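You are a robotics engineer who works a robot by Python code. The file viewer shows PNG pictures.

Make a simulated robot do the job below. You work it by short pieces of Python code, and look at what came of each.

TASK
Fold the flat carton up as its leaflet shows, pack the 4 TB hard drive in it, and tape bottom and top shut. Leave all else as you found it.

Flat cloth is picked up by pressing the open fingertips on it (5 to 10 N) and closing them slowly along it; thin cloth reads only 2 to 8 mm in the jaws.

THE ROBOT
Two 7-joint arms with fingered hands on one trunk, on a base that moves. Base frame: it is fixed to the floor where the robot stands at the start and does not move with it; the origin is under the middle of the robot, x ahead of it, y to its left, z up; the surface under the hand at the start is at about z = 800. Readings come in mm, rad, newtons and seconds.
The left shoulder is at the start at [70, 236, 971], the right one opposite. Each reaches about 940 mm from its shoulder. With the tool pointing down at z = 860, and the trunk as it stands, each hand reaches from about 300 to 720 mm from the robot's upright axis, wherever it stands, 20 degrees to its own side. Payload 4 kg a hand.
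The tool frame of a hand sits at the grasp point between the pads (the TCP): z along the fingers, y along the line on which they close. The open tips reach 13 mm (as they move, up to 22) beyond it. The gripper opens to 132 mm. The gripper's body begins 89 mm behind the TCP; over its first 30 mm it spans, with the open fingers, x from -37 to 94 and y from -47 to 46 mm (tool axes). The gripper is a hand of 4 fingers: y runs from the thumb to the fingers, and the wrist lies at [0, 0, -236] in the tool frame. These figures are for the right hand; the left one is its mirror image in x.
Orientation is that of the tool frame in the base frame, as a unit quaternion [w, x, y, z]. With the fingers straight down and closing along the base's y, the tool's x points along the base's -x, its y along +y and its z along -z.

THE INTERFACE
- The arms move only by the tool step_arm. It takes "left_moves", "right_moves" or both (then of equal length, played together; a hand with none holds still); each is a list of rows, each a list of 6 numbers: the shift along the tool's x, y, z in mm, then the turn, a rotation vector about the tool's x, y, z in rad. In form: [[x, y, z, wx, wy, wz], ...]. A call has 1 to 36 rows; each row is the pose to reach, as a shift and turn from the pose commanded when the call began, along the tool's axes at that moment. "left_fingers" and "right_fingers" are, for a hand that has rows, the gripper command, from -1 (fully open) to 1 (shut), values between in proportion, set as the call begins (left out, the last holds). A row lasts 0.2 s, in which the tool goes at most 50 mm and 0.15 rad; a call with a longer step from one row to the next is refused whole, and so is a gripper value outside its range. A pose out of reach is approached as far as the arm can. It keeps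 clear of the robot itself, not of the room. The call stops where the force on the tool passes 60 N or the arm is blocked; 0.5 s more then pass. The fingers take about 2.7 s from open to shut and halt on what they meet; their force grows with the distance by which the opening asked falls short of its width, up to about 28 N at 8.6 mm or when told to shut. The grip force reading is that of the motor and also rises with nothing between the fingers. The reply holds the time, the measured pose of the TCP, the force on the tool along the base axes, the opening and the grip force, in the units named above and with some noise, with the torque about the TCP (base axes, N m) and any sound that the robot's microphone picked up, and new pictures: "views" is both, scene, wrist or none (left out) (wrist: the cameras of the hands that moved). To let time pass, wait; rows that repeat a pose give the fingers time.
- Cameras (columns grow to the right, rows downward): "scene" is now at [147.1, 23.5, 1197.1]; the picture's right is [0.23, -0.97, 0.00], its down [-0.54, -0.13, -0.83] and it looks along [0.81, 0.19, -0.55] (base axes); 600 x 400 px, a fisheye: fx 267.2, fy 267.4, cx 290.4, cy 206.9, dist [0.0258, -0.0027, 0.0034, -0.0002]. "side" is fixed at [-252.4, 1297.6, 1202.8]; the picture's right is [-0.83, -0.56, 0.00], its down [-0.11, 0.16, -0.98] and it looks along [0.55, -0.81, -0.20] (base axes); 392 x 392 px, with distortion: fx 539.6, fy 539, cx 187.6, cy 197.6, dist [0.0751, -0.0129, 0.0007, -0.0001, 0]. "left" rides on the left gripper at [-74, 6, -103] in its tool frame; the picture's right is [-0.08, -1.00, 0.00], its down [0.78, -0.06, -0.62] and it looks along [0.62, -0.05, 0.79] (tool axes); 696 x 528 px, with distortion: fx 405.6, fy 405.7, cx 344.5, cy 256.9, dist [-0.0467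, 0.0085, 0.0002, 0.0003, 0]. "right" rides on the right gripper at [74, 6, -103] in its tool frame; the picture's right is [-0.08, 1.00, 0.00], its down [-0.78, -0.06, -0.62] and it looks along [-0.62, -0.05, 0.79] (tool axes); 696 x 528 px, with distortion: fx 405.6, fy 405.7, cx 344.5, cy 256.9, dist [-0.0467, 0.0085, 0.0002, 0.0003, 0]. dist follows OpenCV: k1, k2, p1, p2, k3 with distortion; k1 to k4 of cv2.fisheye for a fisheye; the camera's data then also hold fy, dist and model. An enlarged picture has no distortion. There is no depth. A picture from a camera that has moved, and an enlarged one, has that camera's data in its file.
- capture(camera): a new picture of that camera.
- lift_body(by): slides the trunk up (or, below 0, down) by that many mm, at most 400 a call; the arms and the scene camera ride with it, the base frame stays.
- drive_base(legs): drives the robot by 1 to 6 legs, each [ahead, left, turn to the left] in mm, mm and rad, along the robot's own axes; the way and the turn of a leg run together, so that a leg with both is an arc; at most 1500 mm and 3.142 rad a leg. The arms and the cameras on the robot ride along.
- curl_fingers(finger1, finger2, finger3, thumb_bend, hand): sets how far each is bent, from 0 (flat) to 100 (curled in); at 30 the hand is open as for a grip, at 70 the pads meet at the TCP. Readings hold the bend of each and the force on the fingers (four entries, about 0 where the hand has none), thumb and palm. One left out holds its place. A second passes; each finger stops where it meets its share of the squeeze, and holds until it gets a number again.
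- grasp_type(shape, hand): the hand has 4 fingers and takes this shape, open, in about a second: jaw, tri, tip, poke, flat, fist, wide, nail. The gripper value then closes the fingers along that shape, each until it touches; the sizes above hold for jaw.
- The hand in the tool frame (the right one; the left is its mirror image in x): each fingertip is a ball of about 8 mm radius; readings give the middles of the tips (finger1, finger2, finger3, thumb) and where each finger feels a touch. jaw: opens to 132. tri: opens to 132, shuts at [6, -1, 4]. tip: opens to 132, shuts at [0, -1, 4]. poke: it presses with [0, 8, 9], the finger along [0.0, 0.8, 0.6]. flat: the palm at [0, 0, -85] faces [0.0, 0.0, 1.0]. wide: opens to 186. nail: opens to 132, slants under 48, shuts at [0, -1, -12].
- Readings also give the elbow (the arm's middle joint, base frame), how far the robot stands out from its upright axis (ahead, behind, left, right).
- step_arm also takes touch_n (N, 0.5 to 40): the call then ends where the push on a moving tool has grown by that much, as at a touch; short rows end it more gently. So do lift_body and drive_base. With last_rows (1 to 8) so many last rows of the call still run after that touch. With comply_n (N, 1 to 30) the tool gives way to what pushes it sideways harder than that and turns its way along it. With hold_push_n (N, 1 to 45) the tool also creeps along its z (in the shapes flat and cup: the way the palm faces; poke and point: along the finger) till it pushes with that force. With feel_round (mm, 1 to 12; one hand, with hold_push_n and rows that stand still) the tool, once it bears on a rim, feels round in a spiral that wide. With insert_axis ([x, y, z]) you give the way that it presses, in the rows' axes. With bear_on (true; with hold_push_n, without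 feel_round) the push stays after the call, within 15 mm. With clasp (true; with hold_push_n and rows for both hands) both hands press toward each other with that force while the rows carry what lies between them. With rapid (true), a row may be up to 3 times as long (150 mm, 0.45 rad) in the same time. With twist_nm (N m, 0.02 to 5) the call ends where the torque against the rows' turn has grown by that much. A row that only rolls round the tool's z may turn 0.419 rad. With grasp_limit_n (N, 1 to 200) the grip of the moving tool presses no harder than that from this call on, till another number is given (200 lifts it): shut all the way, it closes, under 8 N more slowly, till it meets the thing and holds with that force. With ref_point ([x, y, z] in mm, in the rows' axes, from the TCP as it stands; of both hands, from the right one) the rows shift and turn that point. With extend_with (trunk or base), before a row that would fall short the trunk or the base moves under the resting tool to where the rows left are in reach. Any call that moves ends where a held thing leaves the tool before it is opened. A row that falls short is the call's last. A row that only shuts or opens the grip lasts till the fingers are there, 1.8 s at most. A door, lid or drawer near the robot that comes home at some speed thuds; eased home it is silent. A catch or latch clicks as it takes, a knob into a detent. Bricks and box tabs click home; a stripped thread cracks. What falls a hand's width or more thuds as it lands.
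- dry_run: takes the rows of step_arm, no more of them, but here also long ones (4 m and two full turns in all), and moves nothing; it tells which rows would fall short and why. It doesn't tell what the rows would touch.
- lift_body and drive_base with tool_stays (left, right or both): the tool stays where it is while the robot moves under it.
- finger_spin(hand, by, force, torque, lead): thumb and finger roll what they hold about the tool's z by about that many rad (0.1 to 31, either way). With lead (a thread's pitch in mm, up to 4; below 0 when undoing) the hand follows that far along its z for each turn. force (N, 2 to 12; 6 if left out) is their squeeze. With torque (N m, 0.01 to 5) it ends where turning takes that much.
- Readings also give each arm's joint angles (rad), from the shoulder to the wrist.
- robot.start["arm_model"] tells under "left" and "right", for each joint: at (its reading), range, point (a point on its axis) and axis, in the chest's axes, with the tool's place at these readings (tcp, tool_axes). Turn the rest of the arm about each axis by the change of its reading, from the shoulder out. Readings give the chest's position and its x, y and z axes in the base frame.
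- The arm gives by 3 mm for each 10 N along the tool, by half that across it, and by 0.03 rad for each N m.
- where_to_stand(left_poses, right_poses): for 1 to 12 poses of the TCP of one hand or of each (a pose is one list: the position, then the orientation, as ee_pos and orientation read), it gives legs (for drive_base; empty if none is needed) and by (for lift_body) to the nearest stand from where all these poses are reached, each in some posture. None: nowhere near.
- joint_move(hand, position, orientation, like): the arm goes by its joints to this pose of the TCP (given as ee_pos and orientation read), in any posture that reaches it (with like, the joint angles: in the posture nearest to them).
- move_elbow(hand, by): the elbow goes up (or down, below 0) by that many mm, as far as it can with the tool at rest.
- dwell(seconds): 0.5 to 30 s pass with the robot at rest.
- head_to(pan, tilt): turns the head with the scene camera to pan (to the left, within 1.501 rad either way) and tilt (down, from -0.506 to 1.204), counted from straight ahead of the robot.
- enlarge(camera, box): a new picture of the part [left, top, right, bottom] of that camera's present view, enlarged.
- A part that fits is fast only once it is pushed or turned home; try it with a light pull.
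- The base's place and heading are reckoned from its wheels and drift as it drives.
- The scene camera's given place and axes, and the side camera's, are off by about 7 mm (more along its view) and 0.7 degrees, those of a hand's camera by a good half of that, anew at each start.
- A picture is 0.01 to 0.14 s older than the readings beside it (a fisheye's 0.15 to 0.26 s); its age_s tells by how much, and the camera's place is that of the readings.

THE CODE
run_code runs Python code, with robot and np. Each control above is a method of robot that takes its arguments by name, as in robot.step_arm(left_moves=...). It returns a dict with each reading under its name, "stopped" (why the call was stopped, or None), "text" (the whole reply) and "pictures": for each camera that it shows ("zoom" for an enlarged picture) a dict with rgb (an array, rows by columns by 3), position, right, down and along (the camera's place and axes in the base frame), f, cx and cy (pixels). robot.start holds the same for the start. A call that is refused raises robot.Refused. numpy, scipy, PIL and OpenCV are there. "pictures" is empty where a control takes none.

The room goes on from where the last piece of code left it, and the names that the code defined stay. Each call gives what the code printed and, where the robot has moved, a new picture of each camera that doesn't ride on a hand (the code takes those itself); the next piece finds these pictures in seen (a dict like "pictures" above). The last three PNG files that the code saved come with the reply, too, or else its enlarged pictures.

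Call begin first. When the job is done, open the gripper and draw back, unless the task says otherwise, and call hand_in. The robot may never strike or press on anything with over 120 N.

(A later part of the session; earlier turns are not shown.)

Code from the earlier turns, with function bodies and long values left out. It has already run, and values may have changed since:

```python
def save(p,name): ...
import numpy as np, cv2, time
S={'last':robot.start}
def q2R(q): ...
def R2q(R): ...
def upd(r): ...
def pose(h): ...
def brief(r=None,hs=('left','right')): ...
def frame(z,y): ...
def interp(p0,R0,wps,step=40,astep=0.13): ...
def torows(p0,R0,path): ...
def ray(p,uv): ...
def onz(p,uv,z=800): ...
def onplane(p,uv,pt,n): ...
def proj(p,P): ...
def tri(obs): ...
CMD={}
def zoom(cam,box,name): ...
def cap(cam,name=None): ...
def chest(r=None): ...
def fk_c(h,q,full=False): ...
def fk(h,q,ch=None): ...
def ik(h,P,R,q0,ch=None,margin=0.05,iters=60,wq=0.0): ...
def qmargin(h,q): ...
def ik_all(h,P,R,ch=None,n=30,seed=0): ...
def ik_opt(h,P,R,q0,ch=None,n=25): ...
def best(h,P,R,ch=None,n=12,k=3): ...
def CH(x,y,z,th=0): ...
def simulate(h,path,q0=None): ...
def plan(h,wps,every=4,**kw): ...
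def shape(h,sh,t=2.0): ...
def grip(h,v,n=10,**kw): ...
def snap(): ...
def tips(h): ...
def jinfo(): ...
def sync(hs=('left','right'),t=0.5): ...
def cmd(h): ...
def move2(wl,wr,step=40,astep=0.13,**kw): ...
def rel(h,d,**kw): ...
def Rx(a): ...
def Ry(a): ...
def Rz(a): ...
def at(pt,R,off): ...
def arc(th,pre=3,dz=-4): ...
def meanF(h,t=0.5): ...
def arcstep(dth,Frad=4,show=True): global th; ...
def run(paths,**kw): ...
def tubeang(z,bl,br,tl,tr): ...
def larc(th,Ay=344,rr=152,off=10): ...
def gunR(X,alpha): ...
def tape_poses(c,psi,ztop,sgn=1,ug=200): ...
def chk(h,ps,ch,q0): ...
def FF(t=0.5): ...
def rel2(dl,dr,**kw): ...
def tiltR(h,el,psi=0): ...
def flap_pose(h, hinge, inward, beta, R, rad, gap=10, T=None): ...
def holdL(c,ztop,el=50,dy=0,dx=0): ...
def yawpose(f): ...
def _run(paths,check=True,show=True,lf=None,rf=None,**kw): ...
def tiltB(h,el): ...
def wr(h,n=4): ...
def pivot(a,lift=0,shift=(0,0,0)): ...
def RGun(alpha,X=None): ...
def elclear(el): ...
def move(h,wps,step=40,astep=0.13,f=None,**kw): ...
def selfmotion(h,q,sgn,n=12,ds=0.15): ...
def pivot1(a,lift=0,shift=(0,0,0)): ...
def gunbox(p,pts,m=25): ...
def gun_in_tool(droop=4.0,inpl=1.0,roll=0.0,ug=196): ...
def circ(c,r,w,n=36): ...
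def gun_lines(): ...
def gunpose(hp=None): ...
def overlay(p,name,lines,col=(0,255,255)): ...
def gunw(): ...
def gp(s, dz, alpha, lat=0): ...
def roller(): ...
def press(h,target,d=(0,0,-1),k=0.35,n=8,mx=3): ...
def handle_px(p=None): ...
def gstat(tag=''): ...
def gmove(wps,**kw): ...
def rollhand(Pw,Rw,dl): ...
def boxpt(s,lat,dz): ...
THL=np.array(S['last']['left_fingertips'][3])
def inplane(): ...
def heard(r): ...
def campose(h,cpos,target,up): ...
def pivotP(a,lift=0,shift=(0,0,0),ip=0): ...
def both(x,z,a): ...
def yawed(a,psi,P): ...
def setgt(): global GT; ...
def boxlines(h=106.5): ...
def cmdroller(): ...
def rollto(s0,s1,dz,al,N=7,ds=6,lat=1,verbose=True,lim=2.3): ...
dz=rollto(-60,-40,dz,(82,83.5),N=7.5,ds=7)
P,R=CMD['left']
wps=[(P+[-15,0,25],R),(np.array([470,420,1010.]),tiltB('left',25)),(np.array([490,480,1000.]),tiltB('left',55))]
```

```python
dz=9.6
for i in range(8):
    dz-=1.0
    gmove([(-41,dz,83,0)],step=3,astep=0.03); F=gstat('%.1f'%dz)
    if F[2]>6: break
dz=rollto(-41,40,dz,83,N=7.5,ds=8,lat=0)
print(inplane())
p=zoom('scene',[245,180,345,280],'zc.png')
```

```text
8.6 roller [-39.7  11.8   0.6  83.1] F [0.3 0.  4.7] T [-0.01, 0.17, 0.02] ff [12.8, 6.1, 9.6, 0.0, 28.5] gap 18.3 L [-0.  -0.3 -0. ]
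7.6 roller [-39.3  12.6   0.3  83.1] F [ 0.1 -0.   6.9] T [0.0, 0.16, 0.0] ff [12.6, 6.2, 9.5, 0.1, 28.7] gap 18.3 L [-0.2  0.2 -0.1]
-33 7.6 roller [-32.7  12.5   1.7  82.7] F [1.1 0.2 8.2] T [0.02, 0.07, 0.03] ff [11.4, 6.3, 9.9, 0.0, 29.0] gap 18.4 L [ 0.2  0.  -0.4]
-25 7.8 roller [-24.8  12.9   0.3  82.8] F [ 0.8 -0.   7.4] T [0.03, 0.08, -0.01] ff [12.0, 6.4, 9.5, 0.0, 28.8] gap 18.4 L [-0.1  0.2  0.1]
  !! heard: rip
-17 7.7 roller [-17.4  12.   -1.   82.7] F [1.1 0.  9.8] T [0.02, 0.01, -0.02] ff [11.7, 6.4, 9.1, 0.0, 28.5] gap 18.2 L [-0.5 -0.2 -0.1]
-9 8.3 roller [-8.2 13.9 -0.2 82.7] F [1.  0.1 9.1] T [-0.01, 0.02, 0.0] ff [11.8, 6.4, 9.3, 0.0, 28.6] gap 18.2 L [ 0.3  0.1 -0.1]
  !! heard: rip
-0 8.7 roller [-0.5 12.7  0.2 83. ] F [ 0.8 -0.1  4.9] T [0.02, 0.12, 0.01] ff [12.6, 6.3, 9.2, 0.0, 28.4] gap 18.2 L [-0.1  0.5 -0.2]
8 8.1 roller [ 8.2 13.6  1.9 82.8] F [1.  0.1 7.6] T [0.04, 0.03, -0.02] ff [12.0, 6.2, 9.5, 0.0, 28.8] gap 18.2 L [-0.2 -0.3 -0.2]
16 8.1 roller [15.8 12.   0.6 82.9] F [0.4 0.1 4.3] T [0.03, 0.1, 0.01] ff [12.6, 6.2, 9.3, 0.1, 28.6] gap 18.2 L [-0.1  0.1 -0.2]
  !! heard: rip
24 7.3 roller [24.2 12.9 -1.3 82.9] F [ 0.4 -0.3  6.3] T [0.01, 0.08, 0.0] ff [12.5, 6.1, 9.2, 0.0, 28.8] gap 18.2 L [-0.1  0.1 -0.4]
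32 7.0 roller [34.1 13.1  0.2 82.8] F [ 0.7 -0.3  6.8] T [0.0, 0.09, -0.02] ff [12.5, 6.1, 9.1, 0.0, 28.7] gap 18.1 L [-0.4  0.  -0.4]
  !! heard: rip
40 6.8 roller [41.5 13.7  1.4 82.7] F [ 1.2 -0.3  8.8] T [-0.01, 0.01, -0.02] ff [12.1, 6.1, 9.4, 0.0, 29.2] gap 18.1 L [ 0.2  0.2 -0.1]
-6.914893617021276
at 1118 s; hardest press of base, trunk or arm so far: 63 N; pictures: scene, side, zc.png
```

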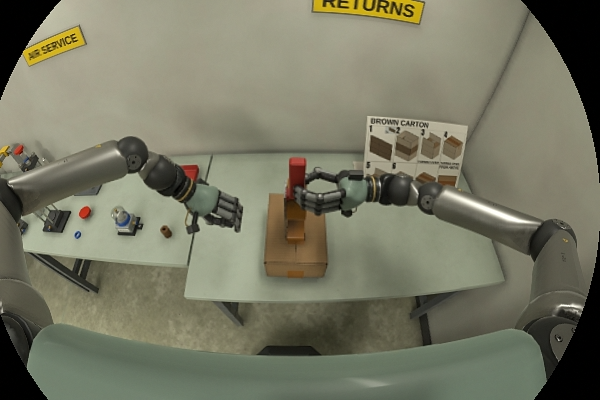

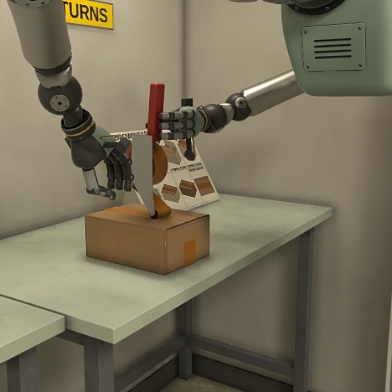

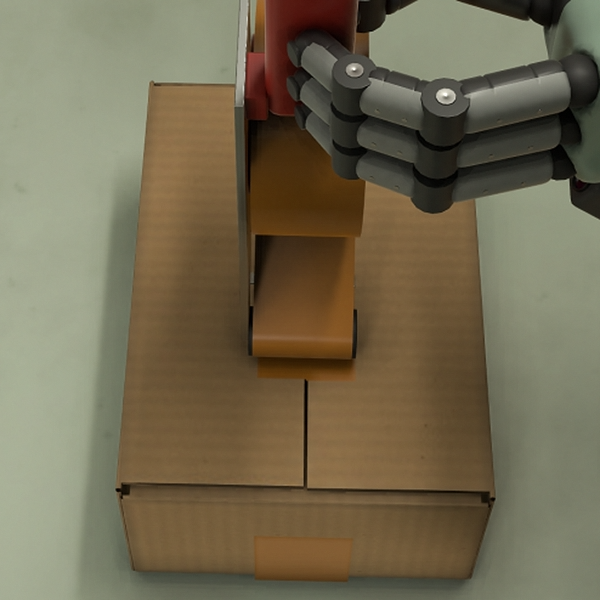

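```python
dz=rollto(40,112,dz,83,N=7.5,ds=8,lat=-0.5)
print(inplane()); jinfo('right') if False else None
p=zoom('scene',[245,180,345,280],'zc.png')
p=zoom('side',[75,150,225,300],'zs.png')
```

```text
48 7.1 roller [50.4 12.4  0.6 82.8] F [ 0.8 -0.2  8.9] T [0.02, 0.06, -0.02] ff [12.4, 6.5, 8.8, 0.0, 28.9] gap 18.2 L [-0.6  0.3  0.4]
  !! heard: rip
56 7.5 roller [57.8 12.  -0.2 83. ] F [0.7 0.2 7.3] T [-0.02, 0.08, 0.01] ff [12.9, 6.5, 8.7, 0.0, 28.9] gap 18.1 L [-0.5 -0.2 -0.1]
64 7.4 roller [65.  11.4 -2.2 82.9] F [0.5 0.  4.6] T [-0.01, 0.08, 0.0] ff [12.8, 6.5, 9.0, 0.0, 28.9] gap 18.1 L [ 0.1 -0.4 -0.1]
72 6.7 roller [71.6 12.4 -0.9 82.7] F [ 1.1 -0.2  8. ] T [0.04, 0.02, 0.01] ff [12.3, 6.6, 9.3, 0.1, 29.2] gap 18.1 L [ 0.2  0.3 -0.2]
  !! heard: rip
80 6.8 roller [79.2 13.2 -0.1 82.8] F [0.6 0.2 7.8] T [0.0, 0.08, 0.01] ff [12.8, 6.5, 8.8, 0.0, 29.0] gap 18.1 L [-0.   0.3  0.1]
88 6.9 roller [88.1 12.9 -1.3 82.8] F [ 0.8 -0.4  8.2] T [0.04, 0.06, -0.01] ff [12.7, 6.3, 8.9, 0.0, 29.3] gap 18.1 L [ 0.  -0.1 -0.1]
96 7.1 roller [97.8 11.2 -0.2 82.7] F [ 1.1 -0.3  8.7] T [-0.01, 0.07, 0.0] ff [12.6, 6.4, 9.1, 0.0, 29.5] gap 18.1 L [ 0.2 -0.2 -0.2]
  !! heard: rip
104 7.4 roller [104.9  12.1   0.2  82.9] F [ 0.7 -0.1  6.7] T [0.02, 0.07, -0.01] ff [12.7, 6.4, 8.9, 0.0, 29.2] gap 18.1 L [ 0.3 -0.1  0.1]
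112 7.2 roller [112.   10.9  -1.7  83. ] F [ 0.2  0.1 -0.4] T [-0.02, 0.16, -0.01] ff [12.3, 6.2, 10.1, 0.0, 28.2] gap 18.1 L [-0.2 -0.2 -0.1]
-5.531914893617021
at 1131 s; hardest press of base, trunk or arm so far: 63 N; pictures: scene, side, zc.png, zs.png
```

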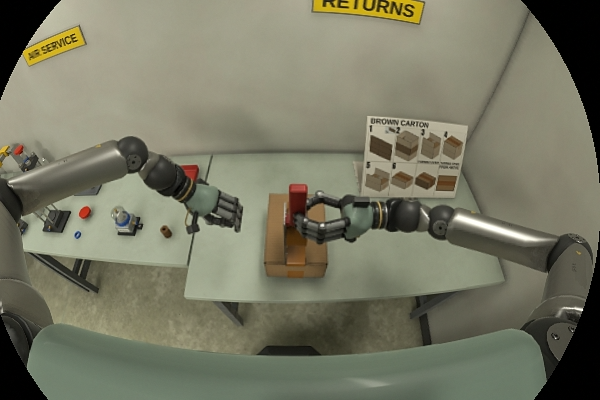

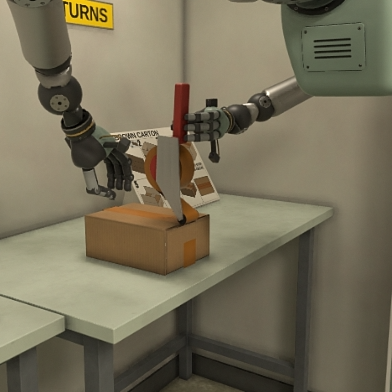

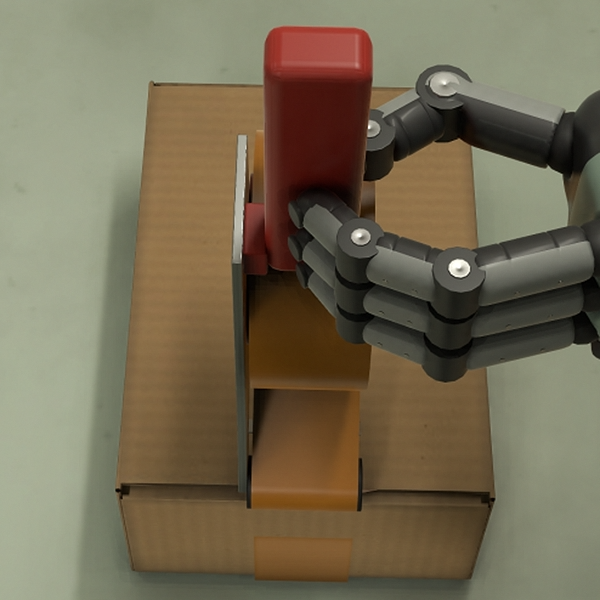

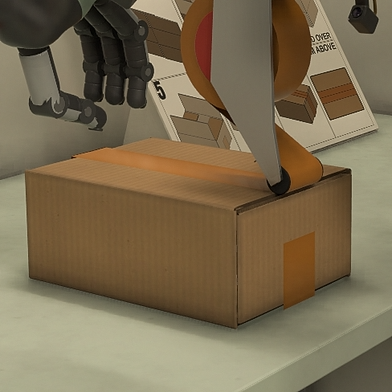

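```python
print(setgt(), roller(), cmdroller())
p=zoom('side',[145,180,225,260],'zs.png'); overlay(p,'zs2.png',gunw()+boxlines())
p=cap('right'); overlay(p,'r.png',gunw())
print(np.round(S['last']['right_joints'],2) if 'right_joints' in S['last'] else [k for k in S['last']])
```

```text
-5.425531914893617 [118.7  11.2  -1.9  84.9] [118.7   7.6  84.9  -0.6]
['stopped', 'text', 'time', 'left_ee_pos', 'left_orientation', 'left_force', 'left_mean force', 'left_wrist_torque', 'left_finger_gap', 'left_grip_force', 'left_shape', 'left_bend', 'left_finger forces', 'left_fingertips', 'left_joint angles', 'left_elbow', 'right_ee_pos', 'right_orientation', 'right_force', 'right_mean force', 'right_wrist_torque', 'right_finger_gap', 'right_grip_force', 'right_shape', 'right_bend', 'right_finger forces', 'right_fingertips', 'right_touch', 'right_joint angles', 'right_elbow', 'trunk travel left (down, up)', 'robot x, y, heading', 'stands out', 'chest position', 'chest axes', 'head pan, tilt', 'hardest press of base, trunk or arm so far', 'stops so far', 'pictures']
at 1131 s; hardest press of base, trunk or arm so far: 63 N; pictures: zs.png, zs2.png, r.png
```

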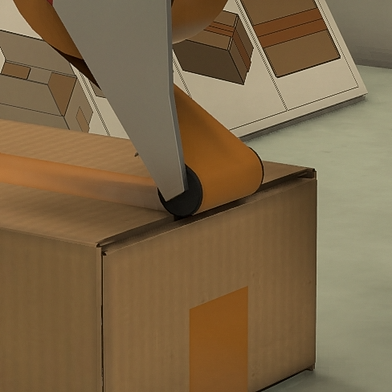

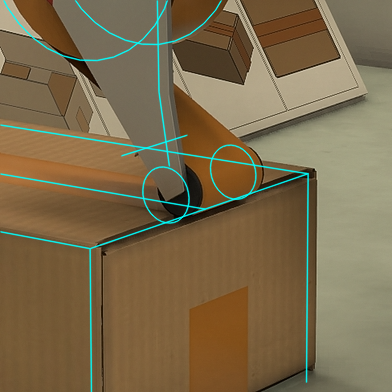

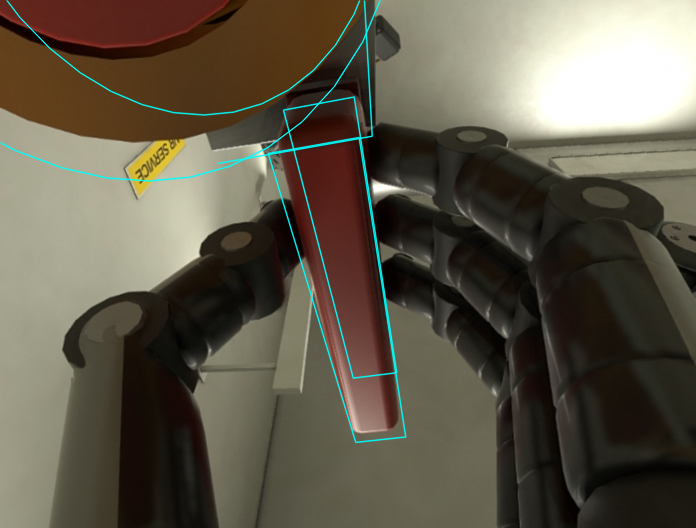

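```python
gmove([(118,12,84,-0.5),(107,12,84,-0.5)],step=3,astep=0.03); gstat()
dz=10
for i in range(8):
    gmove([(107,dz,84,-0.5)],step=3,astep=0.03); F=gstat('%.1f'%dz)
    if F[2]>6.5: break
    dz-=1.2
for s in (110,113,116):
    gmove([(s,dz,84,-0.5)],step=3,astep=0.03); F=gstat('%.1f'%s)
    if F[2]<4: break
print(inplane(), np.round(S['last']['right_joint angles'],2))
```

```text
roller [109.   15.8  -1.   84.2] F [0.3 0.4 0.3] T [-0.02, 0.15, -0.03] ff [12.4, 6.1, 10.1, 0.0, 28.3] gap 18.1 L [ 0.2  0.2 -0.4]
10.0 roller [108.8  14.   -2.1  84.2] F [ 0.3 -0.3  0.4] T [-0.03, 0.1, -0.01] ff [12.4, 6.1, 9.9, 0.0, 28.3] gap 18.1 L [-0.2 -0.2  0.1]
8.8 roller [109.4  12.8  -2.3  84.2] F [-0.  -0.3  1.5] T [0.02, 0.17, 0.03] ff [12.7, 6.1, 9.7, 0.0, 28.3] gap 18.1 L [-0.1  0.2  0.1]
7.6 roller [109.7  12.6  -2.2  84.1] F [ 0.6 -0.2  5.5] T [-0.02, 0.1, -0.02] ff [12.4, 6.0, 9.7, 0.0, 28.7] gap 18.1 L [-0.2 -0.1 -0.3]
6.4 roller [109.3  12.4  -2.2  84.1] F [ 0.5 -0.8  8.5] T [-0.01, 0.12, -0.03] ff [12.6, 6.0, 9.3, 0.1, 28.8] gap 18.1 L [ 0.2 -0.1  0.1]
110.0 roller [111.3  12.1  -2.7  83.9] F [0.7 0.1 9.2] T [-0.02, 0.05, -0.01] ff [11.7, 6.0, 10.1, 0.1, 29.3] gap 18.1 L [-0.  -0.2  0.1]
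113.0 roller [114.5  11.4  -1.4  83.8] F [ 1.3 -0.2 10.6] T [-0.01, 0.04, -0.01] ff [12.5, 6.0, 9.5, 0.1, 29.4] gap 18.1 L [-0.5 -0.3 -0.1]
116.0 roller [119.1  10.   -2.8  84.3] F [-0.3 -0.   1.1] T [-0.04, 0.29, 0.01] ff [14.1, 6.1, 9.1, 0.1, 28.3] gap 18.1 L [ 0.1 -0.2  0.1]
-4.25531914893617 [ 1.   1.1 -1.6  2.  -0.   0.6 -0.6]
at 1141 s; hardest press of base, trunk or arm so far: 63 N; pictures: scene, side
```

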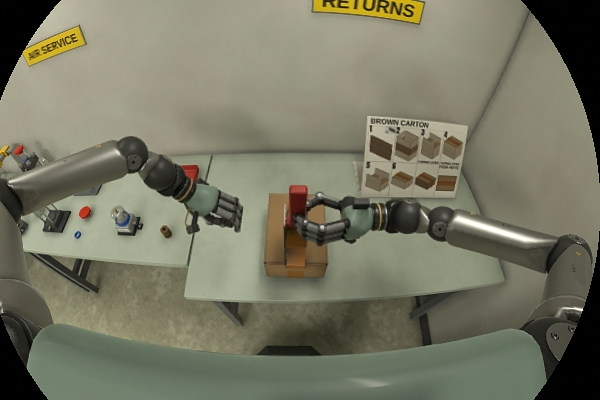

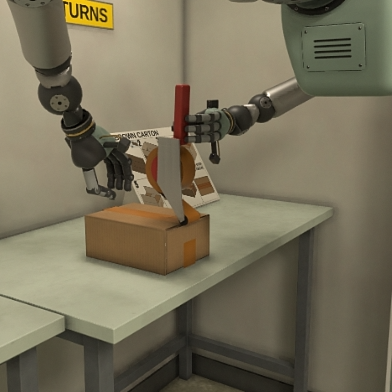

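```python
gmove([(116,11,84,-0.5),(106,11,84,-0.5)],step=3,astep=0.03); gstat()
print(S['last']['stands out'], S['last']['chest position'], S['last']['trunk travel left (down, up)'], S['last']['robot x, y, heading'])
W=[(106,11,35,0),(116,17,25,0),(128,16,18,0),(138,9,14,0),(142,-2,12,0),(130,-50,12,0),(132.5,-53,32,0),(132.5,-53,60,0),(160,-50,62,0),(175,-20,70,-20),(170,0,85,-160)]
plan('right',[gp(*w) for w in W],every=2)
for w in W: 
    o,Rg=gunpose(gp(*w)); print(w, gp(*w)[0], 'tail',o+Rg@[297,21,0])
```

```text
roller [107.6  15.4  -1.5  84.2] F [ 0.2  0.1 -0.1] T [-0.02, 0.15, 0.0] ff [12.8, 6.4, 9.5, 0.0, 28.3] gap 18.2 L [0.4 0.1 0.5]
[548.0, 288.0, 583.0, 593.0] [5.0, 332.9, 1376.1] [-853.0, 87.0] [0.5, 333.2, 0.009]
[0.96, 1.07, -1.6, 2.0, -0.0, 0.63, -0.77] 0.0 [ 232.6 -192.5 1263.5]
[0.92, 1.11, -1.68, 2.08, 0.04, 0.58, -1.1] 0.0 [ 216.6 -200.4 1262.6]
[0.86, 1.14, -1.76, 2.14, 0.09, 0.54, -1.45] 0.0 [ 202.2 -205.7 1259.5]
[0.8, 1.16, -1.83, 2.18, 0.13, 0.52, -1.8] 0.0 [ 189.7 -208.6 1253.9]
[0.75, 1.15, -1.89, 2.18, 0.17, 0.52, -2.07] 0.0 [ 183.  -207.1 1244.4]
[0.65, 1.09, -1.97, 2.1, 0.24, 0.55, -2.37] 0.0 [ 178.  -197.7 1221.1]
[0.6, 1.01, -1.97, 1.97, 0.29, 0.6, -2.41] 0.0 [ 182.8 -182.  1197.2]
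[0.61, 1.0, -1.94, 1.93, 0.27, 0.62, -2.26] 0.0 [ 186.9 -178.7 1194.7]
[0.66, 1.06, -1.88, 2.02, 0.2, 0.58, -1.98] 0.0 [ 187.7 -191.2 1215.7]
[0.72, 1.08, -1.8, 2.04, 0.14, 0.58, -1.65] 0.0 [ 195.5 -194.8 1228.6]
[0.78, 1.09, -1.72, 2.04, 0.08, 0.59, -1.3] 0.0 [ 204.6 -195.7 1238.6]
[0.79, 1.17, -1.71, 2.14, 0.06, 0.58, -1.2] 0.0 [ 189.3 -209.6 1256.1]
[0.84, 1.28, -1.67, 2.13, 0.03, 0.7, -1.0] 0.0 [ 168.8 -226.8 1287.1]
[0.88, 1.39, -1.63, 2.03, 0.0, 0.91, -0.81] 0.0 [ 146.7 -238.6 1313.7]
[0.89, 1.42, -1.61, 1.96, -0.01, 1.01, -0.72] 0.0 [ 139.3 -241.6 1322.4]
every row is in reach
right fingertips at the last pose, as now bent (base frame): [[371.0, 156.0, 1080.0], [369.0, 158.0, 1103.0], [368.0, 157.0, 1126.0], [403.0, 156.0, 1103.0]]
(106, 11, 35, 0) [ 291.4  315.1 1055. ] tail [ 203.9  320.6 1104.1]
(116, 17, 25, 0) [ 259.5  315.6 1034. ] tail [ 164.8  321.2 1067.1]
(128, 16, 18, 0) [ 235.1  316.  1012. ] tail [ 137.2  321.7 1033.3]
(138, 9, 14, 0) [219.3 316.3 992.3] tail [ 120.   322.  1006.7]
(142, -2, 12, 0) [212.7 316.4 974.9] tail [113.  322.1 985.8]
(130, -50, 12, 0) [224.7 316.2 926.9] tail [125.  321.9 937.8]
(132.5, -53, 32, 0) [257.8 315.7 983.3] tail [ 167.9  321.2 1027.7]
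(132.5, -53, 60, 0) [ 336.9  314.3 1038.8] tail [ 278.3  319.3 1120.2]
(160, -50, 62, 0) [ 315.9  314.7 1044.2] tail [ 260.2  319.6 1127.6]
(175, -20, 70, -20) [ 327.5  294.5 1081.4] tail [ 283.9  299.2 1171.8]
(170, 0, 85, -160) [ 382.2  153.6 1104.6] tail [ 363.5  157.9 1203.2]
at 1143 s; hardest press of base, trunk or arm so far: 63 N; pictures: scene, side
```

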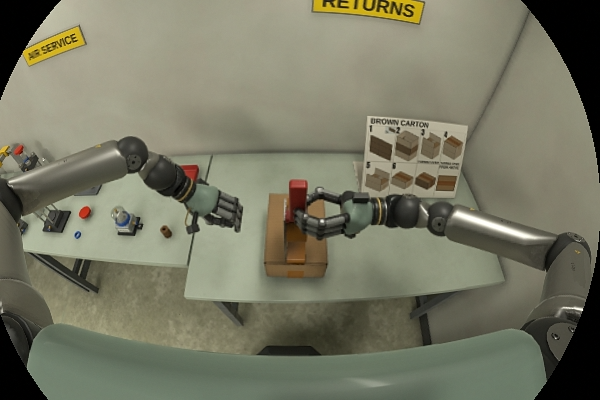

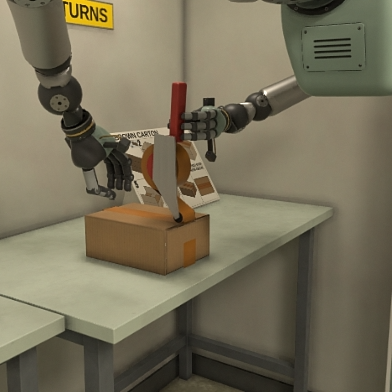

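```python
for a in (70,55,45,35):
    gmove([(106,12,a,0)],step=8,astep=0.06); gstat(str(a))
print(inplane())
RLh=tiltB('left',55)
print(THL, pose('left')[1].T@(tips('left')[-1]-pose('left')[0]))
cap('right','r.png'); p=zoom('side',[75,120,255,300],'zs.png')
```

```text
70 roller [108.   14.7  -2.1  69.9] F [-0.  -0.1  0. ] T [-0.04, 0.21, -0.01] ff [14.0, 6.4, 9.1, 0.1, 28.0] gap 18.2 L [ 0.5 -0.1 -0.2]
55 roller [109.7  15.2  -2.   55.2] F [0.3 0.2 1.3] T [-0.01, 0.17, -0.01] ff [14.0, 6.5, 9.0, 0.0, 27.7] gap 18.4 L [-0.5  0.1 -0.3]
45 roller [107.2  15.7  -2.3  45.1] F [-0.2 -0.6  1.4] T [-0.05, 0.16, -0.01] ff [14.0, 6.5, 9.0, 0.1, 27.7] gap 18.4 L [0.1 0.3 0. ]
35 roller [109.1  15.5   0.4  35.1] F [0.3 0.2 1.3] T [0.0, 0.13, 0.03] ff [13.6, 6.5, 9.6, 0.0, 27.7] gap 18.4 L [-0.  -0.1 -0.1]
-4.8936170212765955
[ -0.2 -13.4   2.5] [  0.9 -15.    3. ]
at 1152 s; hardest press of base, trunk or arm so far: 63 N; pictures: scene, side, r.png, zs.png
```

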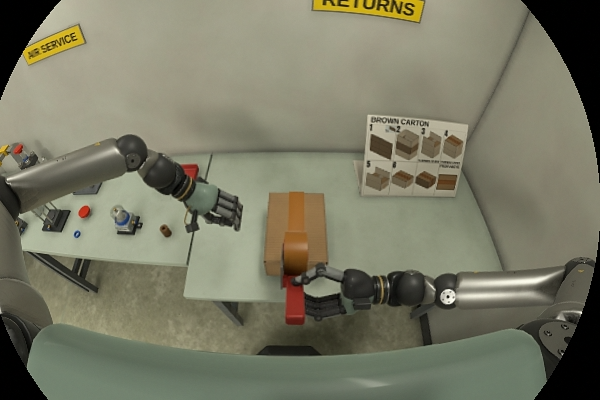

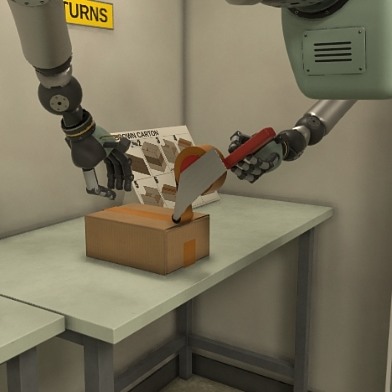

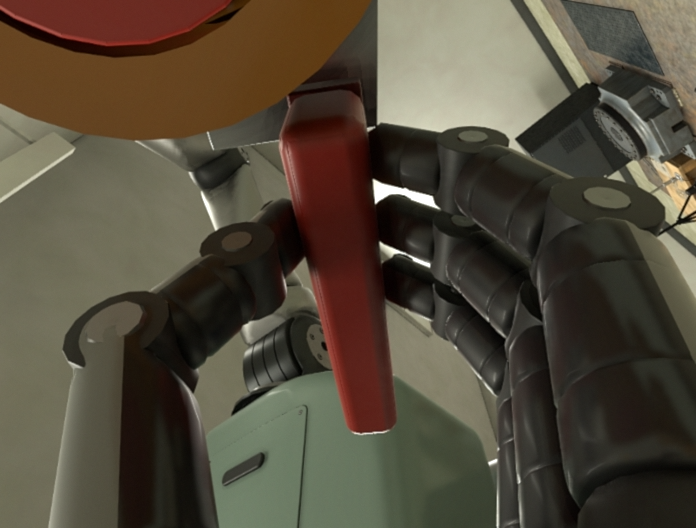

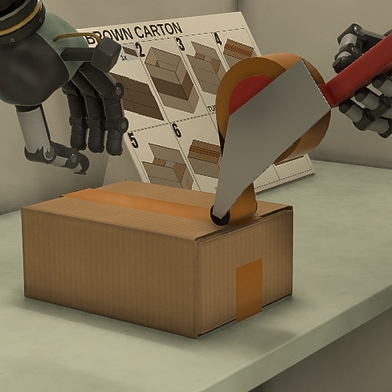

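```python
THL=pose('left')[1].T@(tips('left')[-1]-pose('left')[0])
move('left',[at(boxpt(-40,60,50),RLh,THL),at(boxpt(-40,0,22),RLh,THL)],step=20,show=False)
move('left',[at(boxpt(-40,0,10),RLh,THL)],step=3,show=False,touch_n=8)
press('left',14)
gstat()
for w in [(116,17,25,0),(126,16,18,0)]:
    gmove([w],step=6,astep=0.05); gstat(str(w))
cap('right','r.png'); p=zoom('side',[75,120,315,360],'zs.png')
```

```text
left F [-2.4  4.  14.4] [0.0, 0.0, 0.1, 0.0, 15.3, 0.0] [925.8 927.  925.6 914.5]
 roller [108.4  14.2   0.1  35.1] F [0.2 0.3 1.6] T [0.0, 0.14, -0.02] ff [14.1, 7.1, 8.2, 0.1, 26.8] gap 18.0 L [-2.6  3.7 15.6]
(116, 17, 25, 0) roller [120.4  19.4  -1.2  25.3] F [0.1 0.3 0.1] T [-0.06, 0.35, -0.02] ff [15.5, 7.1, 7.6, 0.0, 26.5] gap 18.2 L [-2.9  3.6 15.5]
(126, 16, 18, 0) roller [127.5  17.6  -2.2  18.2] F [ 0.1  0.1 -0.1] T [-0.02, 0.36, 0.01] ff [15.4, 7.1, 7.6, 0.1, 26.4] gap 18.2 L [-2.7  3.5 15.6]
at 1166 s; hardest press of base, trunk or arm so far: 63 N; pictures: scene, side, r.png, zs.png
```

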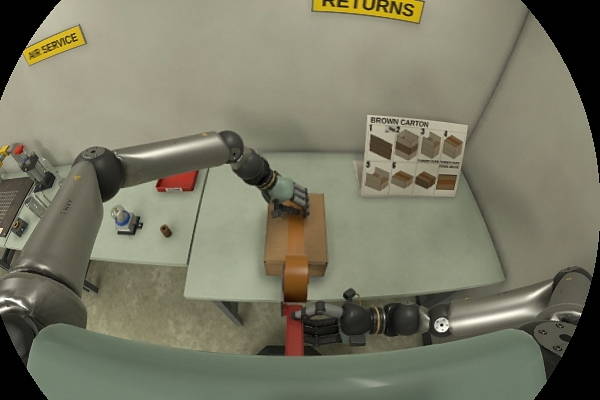

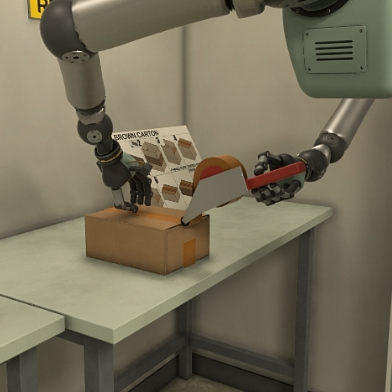

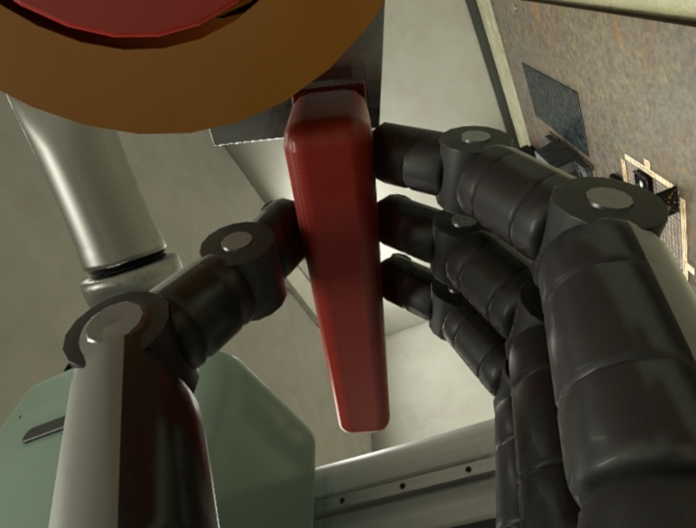

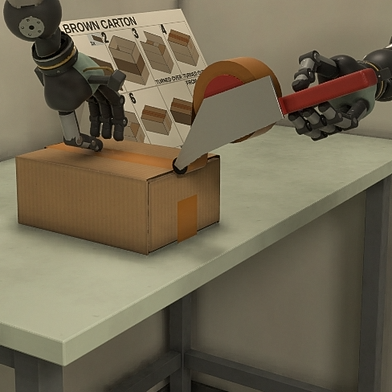

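```python
print(setgt(), roller(), cmdroller())
for w in [(140,9,14,0),(143,-3,12,0)]:
    gmove([w],step=4,astep=0.04); gstat(str(w))
print(setgt(), roller(), cmdroller())
p=zoom('side',[145,180,225,260],'zs.png')
for i in range(14):
    rel('right',[1.5,0,0],show=False); F=gstat(str(i))
    if F[0]<-1.2: break
p=zoom('side',[145,180,225,260],'zs2.png')
```

```text
-3.085106382978723 [131.4  10.4  -2.3  20.5] [129.9   8.8  20.3  -0.1]
(140, 9, 14, 0) roller [142.1  11.6  -1.3  14. ] F [ 0.2 -0.3  0.2] T [-0.05, 0.32, 0.03] ff [15.9, 7.2, 7.6, 0.1, 26.5] gap 18.2 L [-2.7  3.9 15.5]
(143, -3, 12, 0) roller [144.4  -0.2  -2.7  12.3] F [ 0.2 -0.4  0.2] T [0.0, 0.37, -0.02] ff [15.9, 7.1, 7.6, 0.0, 26.7] gap 18.2 L [-2.7  3.2 15.2]
-2.978723404255319 [144.5  -0.5  -2.7  12.4] [143.1  -3.3  12.1  -0. ]
0 roller [143.9  -0.7  -2.3  12.3] F [ 0.3  0.1 -0.3] T [-0.04, 0.31, 0.0] ff [15.9, 7.0, 7.7, 0.0, 26.6] gap 18.2 L [-2.5  3.  15.1]
1 roller [141.7  -0.6  -0.2  12.2] F [ 0.1 -0.2  0.2] T [-0.06, 0.34, 0.01] ff [16.0, 7.1, 7.6, 0.1, 26.7] gap 18.2 L [-2.5  3.5 15.1]
2 roller [140.4  -1.   -0.6  12.3] F [-0.1 -0.2  0.5] T [-0.03, 0.34, 0.02] ff [16.1, 7.1, 7.5, 0.1, 26.5] gap 18.2 L [-2.7  3.5 15.5]
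3 roller [139.3  -0.5  -1.4  12.3] F [ 0.  -0.1  0.2] T [-0.02, 0.34, 0.01] ff [16.1, 7.1, 7.5, 0.1, 26.6] gap 18.2 L [-2.6  3.2 15.2]
4 roller [138.1  -0.2  -1.5  12.3] F [ 0.2 -0.2  0. ] T [-0.04, 0.34, -0.03] ff [16.0, 7.1, 7.5, 0.0, 26.5] gap 18.2 L [-2.3  3.6 15.3]
5 roller [136.6   0.4  -2.4  12.2] F [-1.9 -0.1  0. ] T [0.0, 0.43, 0.02] ff [17.2, 7.1, 7.0, 0.0, 26.9] gap 18.2 L [-1.9  2.6 15.1]
at 1176 s; hardest press of base, trunk or arm so far: 63 N; pictures: scene, side, zs.png, zs2.png
```

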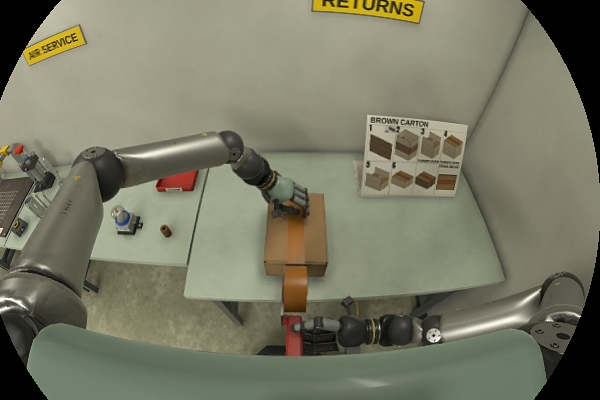

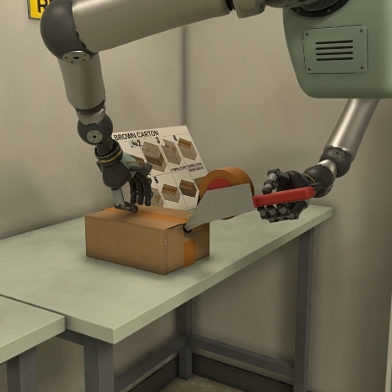

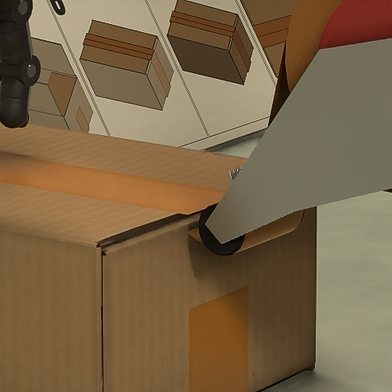

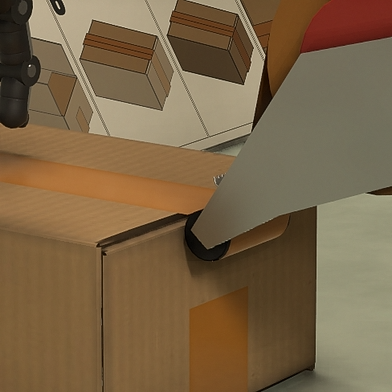

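```python
for i in range(12):
    r=rel('right',[2,0,0.8],show=False); print(heard(r)); F=gstat(str(i))
    if F[0]<-5.8: break
print(inplane(), cmdroller())
p=zoom('side',[145,190,225,270],'zs.png')
```

```text
[]
0 roller [135.7  -0.2  -2.2  12.4] F [-2.8  0.   0. ] T [-0.04, 0.51, -0.02] ff [17.4, 7.0, 7.0, 0.0, 27.0] gap 18.2 L [-2.2  3.5 14.6]
[]
1 roller [133.1   1.2  -2.4  12.4] F [-3.2 -0.5  0.3] T [-0.06, 0.54, -0.02] ff [17.6, 6.9, 6.4, 0.1, 26.4] gap 18.2 L [-1.8  3.5 14.9]
['heard: rip']
2 roller [131.7   0.7  -2.1  12.6] F [-3.8 -0.   0.4] T [-0.04, 0.64, -0.04] ff [18.4, 6.9, 6.0, 0.0, 26.5] gap 18.2 L [-2.   3.3 15.1]
[]
3 roller [132.    2.4  -2.1  12.6] F [-5.1 -0.3  0. ] T [0.0, 0.7, -0.04] ff [19.7, 6.2, 6.0, 0.0, 26.9] gap 17.9 L [-1.7  3.1 14.7]
[]
4 roller [129.6   2.9  -2.1  12.7] F [-4.8 -0.3  0.7] T [-0.05, 0.71, -0.06] ff [20.0, 6.2, 5.8, 0.0, 27.1] gap 17.9 L [-1.8  2.8 14.8]
[]
5 roller [127.7   3.   -0.6  12.9] F [-5.4 -0.2  0.8] T [-0.02, 0.74, -0.05] ff [20.5, 6.3, 5.5, 0.1, 27.3] gap 17.5 L [-1.6  3.  14.6]
['heard: rip']
6 roller [125.4   3.3  -2.1  12.7] F [-5.4  0.2  0.7] T [0.0, 0.78, -0.03] ff [21.0, 6.6, 5.0, 0.0, 27.4] gap 17.6 L [-1.6  2.7 14.6]
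[]
7 roller [123.3   4.6  -2.6  12.9] F [-5.7  0.1  0.5] T [-0.01, 0.82, -0.05] ff [21.8, 6.9, 4.0, 0.1, 27.0] gap 18.1 L [-1.4  2.9 14.4]
[]
8 roller [120.5   3.7  -0.9  13. ] F [-5.7  0.3  0.6] T [-0.06, 0.91, -0.01] ff [22.3, 7.1, 3.4, 0.1, 27.2] gap 18.0 L [-1.7  2.6 14.2]
[]
9 roller [120.5   3.9  -2.2  13.3] F [-6.1  0.2  0.9] T [-0.04, 0.94, -0.04] ff [23.0, 7.3, 3.3, 0.0, 27.8] gap 18.0 L [-1.1  3.  14.1]
6.170212765957446 [114.1   4.7  12.1   0.5]
at 1187 s; hardest press of base, trunk or arm so far: 63 N; pictures: scene, side, zs.png
```

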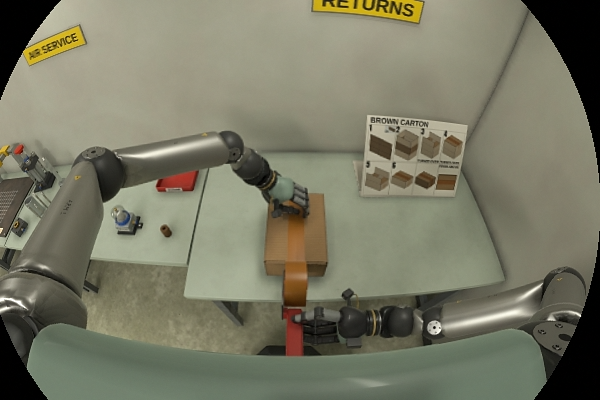

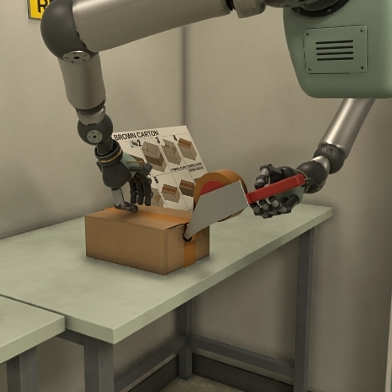

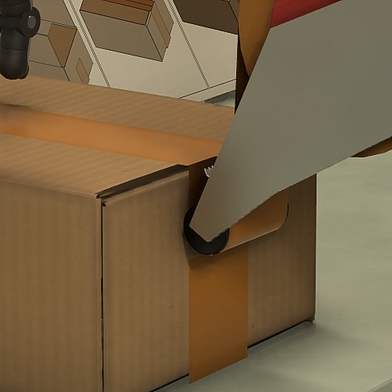

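```python
F=gstat()
for i in range(7):
    dx=float(np.clip((6.0+F[0])*1.2,-1.5,1.5))
    r=rel('right',[dx,0,-4],show=False,step=2); F=gstat(str(i)+str(heard(r)))
print(inplane(), cmdroller())
p=zoom('side',[145,190,225,270],'zs.png')
```

```text
roller [120.5   3.9  -2.2  13.3] F [-6.4 -0.1  0.9] T [-0.02, 0.95, -0.02] ff [23.0, 7.3, 3.3, 0.1, 27.9] gap 18.0 L [-1.1  3.5 14.3]
0[] roller [120.7   1.   -1.3  13.1] F [-6.2  0.   1. ] T [-0.02, 0.88, -0.05] ff [22.5, 7.3, 3.4, 0.0, 27.6] gap 18.0 L [-1.2  3.2 14.4]
1[] roller [121.8  -2.1  -1.4  13.1] F [-5.4  0.4  0.4] T [-0.01, 0.8, -0.04] ff [21.8, 7.7, 3.5, 0.1, 27.5] gap 18.0 L [-1.2  2.9 13.8]
2[] roller [120.4  -6.   -1.2  13.1] F [-5.8  0.3  0.6] T [0.01, 0.89, -0.02] ff [22.2, 7.7, 2.7, 0.0, 27.1] gap 17.8 L [-0.8  2.9 14.6]
3['heard: rip'] roller [119.8 -11.5  -1.2  13. ] F [-5.9  0.1  0.3] T [-0.03, 0.89, 0.0] ff [22.6, 7.9, 2.6, 0.0, 27.5] gap 17.8 L [ 0.1  3.  14.4]
4[] roller [119.3 -15.5  -0.3  13. ] F [-6.1 -0.1  0.7] T [0.0, 0.87, 0.0] ff [22.4, 7.8, 2.4, 0.1, 26.9] gap 17.8 L [ 0.3  1.4 13.3]
5[] roller [120.  -19.2  -1.5  13.1] F [-5.5  0.3  0.7] T [-0.03, 0.82, 0.01] ff [21.7, 7.8, 2.4, 0.0, 26.4] gap 17.8 L [ 0.   3.  14.5]
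6['heard: snap, rip'] roller [120.2 -22.9  -1.   13.2] F [-6.  -0.3  0.8] T [-0.05, 0.88, -0.02] ff [22.8, 7.9, 2.1, 0.0, 26.9] gap 17.8 L [ 0.4  1.5 13.3]
6.382978723404255 [113.3 -23.3  12.1   0.5]
at 1198 s; hardest press of base, trunk or arm so far: 63 N; pictures: scene, side, zs.png
```

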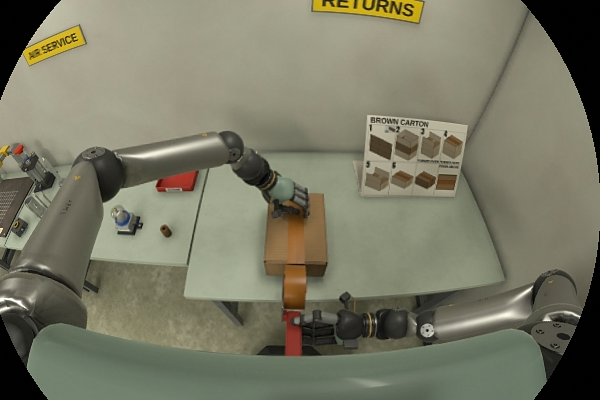

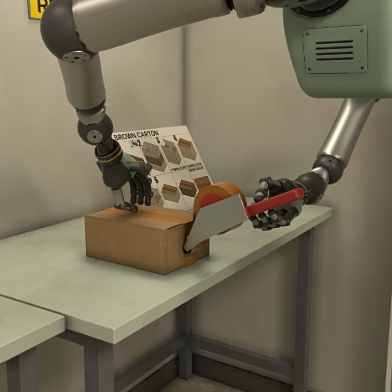

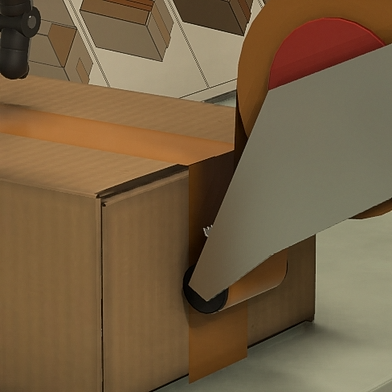

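```python
Pw,Rw=CMD['right']
ipn=inplane()
r=move('right',[rollhand(Pw,Rw,+7)],step=3,astep=0.03,show=False); gstat('eased'+str(heard(r)))
print(setgt(), roller(), cmdroller())
p=zoom('side',[160,205,225,270],'zs.png')
```

```text
eased[] roller [125.3 -41.9  -3.3  19. ] F [-0.7  0.3 -0.4] T [-0.04, 0.42, 0.01] ff [17.5, 7.9, 3.0, 0.0, 24.3] gap 17.6 L [-0.7  3.1 14.4]
2.978723404255319 [136.  -59.6  -3.6  25. ] [134.1 -63.2  25.1  -0.1]
at 1200 s; hardest press of base, trunk or arm so far: 63 N; pictures: scene, side, zs.png
```

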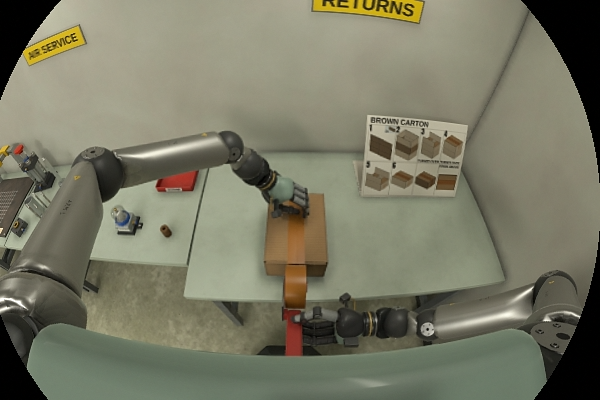

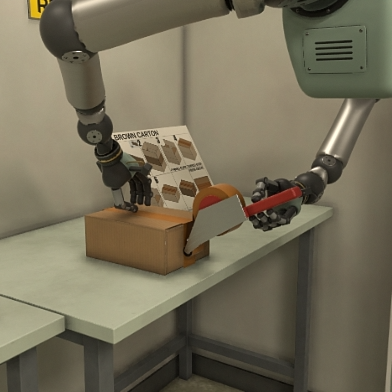

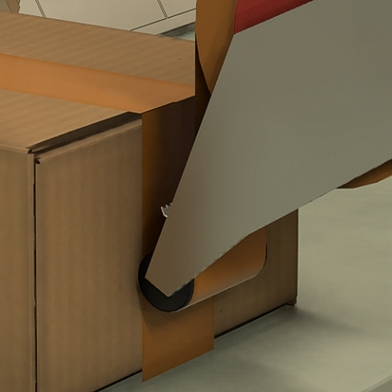

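```python
for i in range(3):
    r=rel('right',[-5,0,0],show=False,step=2); gstat(str(heard(r)))
p=zoom('side',[160,205,225,270],'zs.png')
```

```text
[] roller [139.4 -58.3  -4.   24.8] F [-0.2 -0.1 -0.2] T [-0.02, 0.32, 0.01] ff [17.1, 7.5, 3.2, 0.0, 24.1] gap 17.6 L [-0.   1.4 13.6]
[] roller [146.2 -57.5  -3.6  24.7] F [ 0.3  0.  -0.1] T [-0.03, 0.36, 0.03] ff [17.2, 7.6, 3.2, 0.0, 24.4] gap 17.5 L [-0.2  2.7 14.4]
[] roller [151.7 -59.7  -4.   24.7] F [0.5 0.  0.1] T [-0.01, 0.36, -0.04] ff [17.2, 7.6, 3.3, 0.1, 24.3] gap 17.5 L [-0.2  2.  14.1]
at 1204 s; hardest press of base, trunk or arm so far: 63 N; pictures: scene, side, zs.png
```

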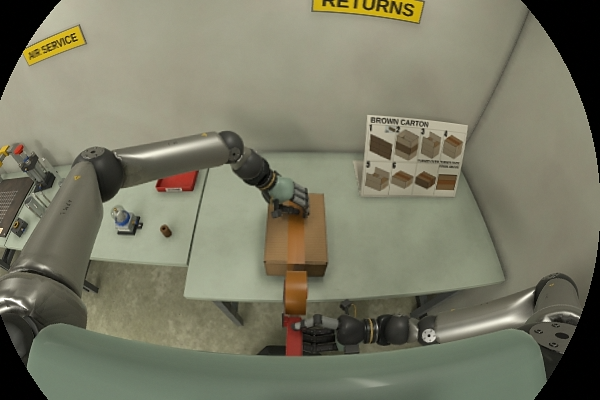

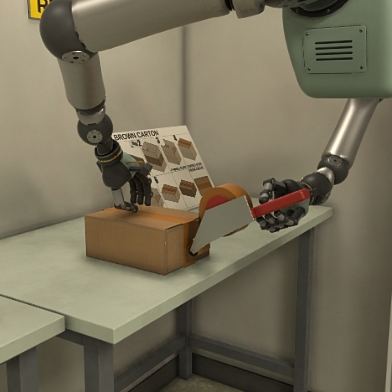

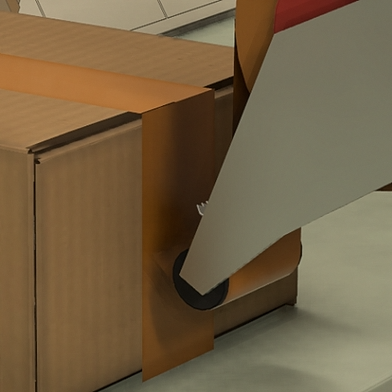

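```python
print(setgt(), roller(), cmdroller())
gmove([(140,-56,28,0)],step=3,astep=0.03); gstat()
snap=False
for a in (32,38,44,50,54,57,60):
    r=gmove([(133.5,-55,a,0)],step=4,astep=0.04); F=gstat(str(a)); 
    if any('snap' in l for l in heard(r)): snap=True; break
    if F[0]<-5: break
print(snap, inplane())
p=zoom('side',[160,195,235,270],'zs.png')
```

```text
1.9148936170212765 [149.7 -56.6  -4.   23.6] [147.1 -60.1  24.   -0.3]
 roller [140.9 -51.3  -2.4  28. ] F [-0.3  0.   0.2] T [-0.04, 0.33, 0.03] ff [17.0, 7.0, 3.9, 0.0, 24.4] gap 17.3 L [-0.8  2.9 14.4]
32 roller [135.2 -54.3  -2.9  31.9] F [-0.3  0.1 -0.2] T [-0.03, 0.34, -0.01] ff [17.3, 7.0, 3.7, 0.1, 24.6] gap 17.3 L [-0.4  2.4 14.5]
38 roller [135.  -53.5  -3.1  37.8] F [-0.   0.1  0.4] T [-0.04, 0.35, -0.06] ff [16.9, 6.9, 3.9, 0.0, 24.6] gap 17.3 L [-0.6  2.4 14.3]
44 roller [135.8 -51.8  -1.   43.9] F [ 0.4 -0.  -0.1] T [-0.01, 0.3, 0.03] ff [16.6, 6.7, 4.2, 0.1, 24.5] gap 17.3 L [-0.5  2.8 14.4]
50 roller [135.6 -51.1  -2.7  50.1] F [-1.2  0.3  0.6] T [-0.01, 0.41, 0.0] ff [18.0, 6.5, 3.6, 0.0, 24.9] gap 17.6 L [-0.2  2.  14.1]
54 roller [134.7 -52.1  -3.   54.1] F [-1.4 -0.3 -0. ] T [-0.06, 0.47, -0.03] ff [19.1, 6.4, 3.2, 0.1, 25.6] gap 17.6 L [-0.1  2.4 13.7]
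57 roller [137.  -51.7  -2.2  57.1] F [-2.7  0.1  1.7] T [0.03, 0.49, -0.04] ff [19.4, 6.5, 3.3, 0.1, 25.4] gap 17.6 L [-0.   2.4 14.5]
60 roller [137.9 -50.6  -1.8  60.2] F [-4.9 -0.   4.7] T [-0.03, 0.54, -0.01] ff [20.5, 6.5, 2.9, 0.0, 25.7] gap 17.6 L [ 0.3  1.8 14.4]
False 3.2978723404255317
at 1219 s; hardest press of base, trunk or arm so far: 63 N; pictures: scene, side, zs.png
```

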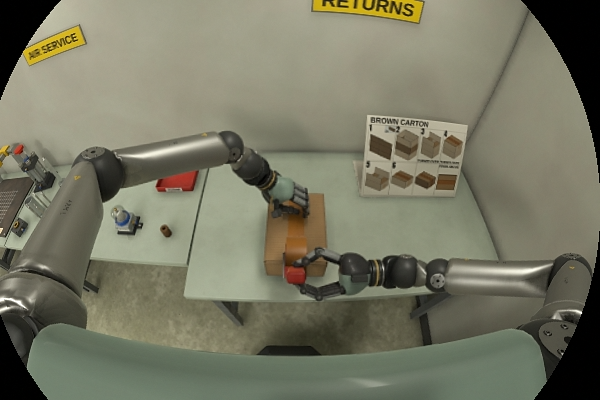

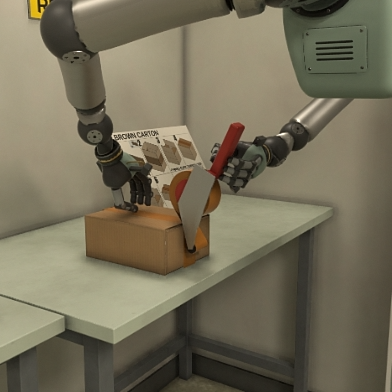

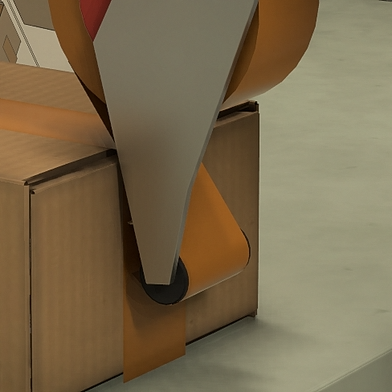

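```python
gmove([(137,-55,52,0)],step=3,astep=0.04); gstat()
gmove([(138,-43,52,0)],step=3,astep=0.04); gstat()
snap=False
for s,a in ((135,53),(135,56),(135,58),(135,60),(135,62)):
    r=gmove([(s,-43,a,0)],step=3,astep=0.03); F=gstat(str(a)); 
    if any('snap' in l for l in heard(r)+heard(S['last'])): snap=True; break
    if F[0]<-4.5: break
print(snap, inplane())
p=zoom('side',[160,195,235,270],'zs.png')
```

```text
roller [138.5 -51.9  -3.1  52. ] F [-0.2  0.2  0.1] T [-0.04, 0.29, 0.04] ff [16.3, 6.6, 4.2, 0.0, 24.6] gap 17.6 L [-0.3  2.6 14.7]
 roller [140.9 -40.   -2.5  52. ] F [ 0.  -0.4 -0.1] T [-0.02, 0.3, -0.03] ff [16.1, 6.6, 4.1, 0.1, 24.5] gap 17.6 L [-0.5  2.7 14.1]
53 roller [136.4 -39.9  -3.9  53. ] F [-0.8 -0.2 -0.3] T [0.0, 0.31, -0.01] ff [17.1, 6.5, 3.6, 0.0, 24.6] gap 17.6 L [-0.3  2.2 13.7]
56 roller [138.1 -40.9  -3.4  55.9] F [-0.9  0.1  0.1] T [-0.01, 0.39, -0.04] ff [18.1, 6.5, 3.3, 0.0, 25.1] gap 17.6 L [-0.   2.3 14.4]
58 roller [138.  -40.9  -2.5  58.1] F [-1.1 -0.7  0.2] T [-0.06, 0.38, -0.01] ff [17.8, 5.9, 3.7, 0.1, 24.6] gap 17.1 L [-0.4  2.6 14.2]
60 roller [138.  -38.2  -2.9  60. ] F [-1.3 -0.7 -0.1] T [-0.02, 0.44, -0.04] ff [18.1, 6.7, 3.6, 0.0, 25.1] gap 17.1 L [-0.5  1.4 13.2]
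62 roller [138.  -39.4  -3.1  62.1] F [-1.5  0.2  0.7] T [-0.02, 0.42, -0.06] ff [18.5, 6.6, 3.4, 0.0, 25.5] gap 17.1 L [-0.6  2.6 14.1]
False 2.978723404255319
at 1232 s; hardest press of base, trunk or arm so far: 63 N; pictures: scene, side, zs.png
```

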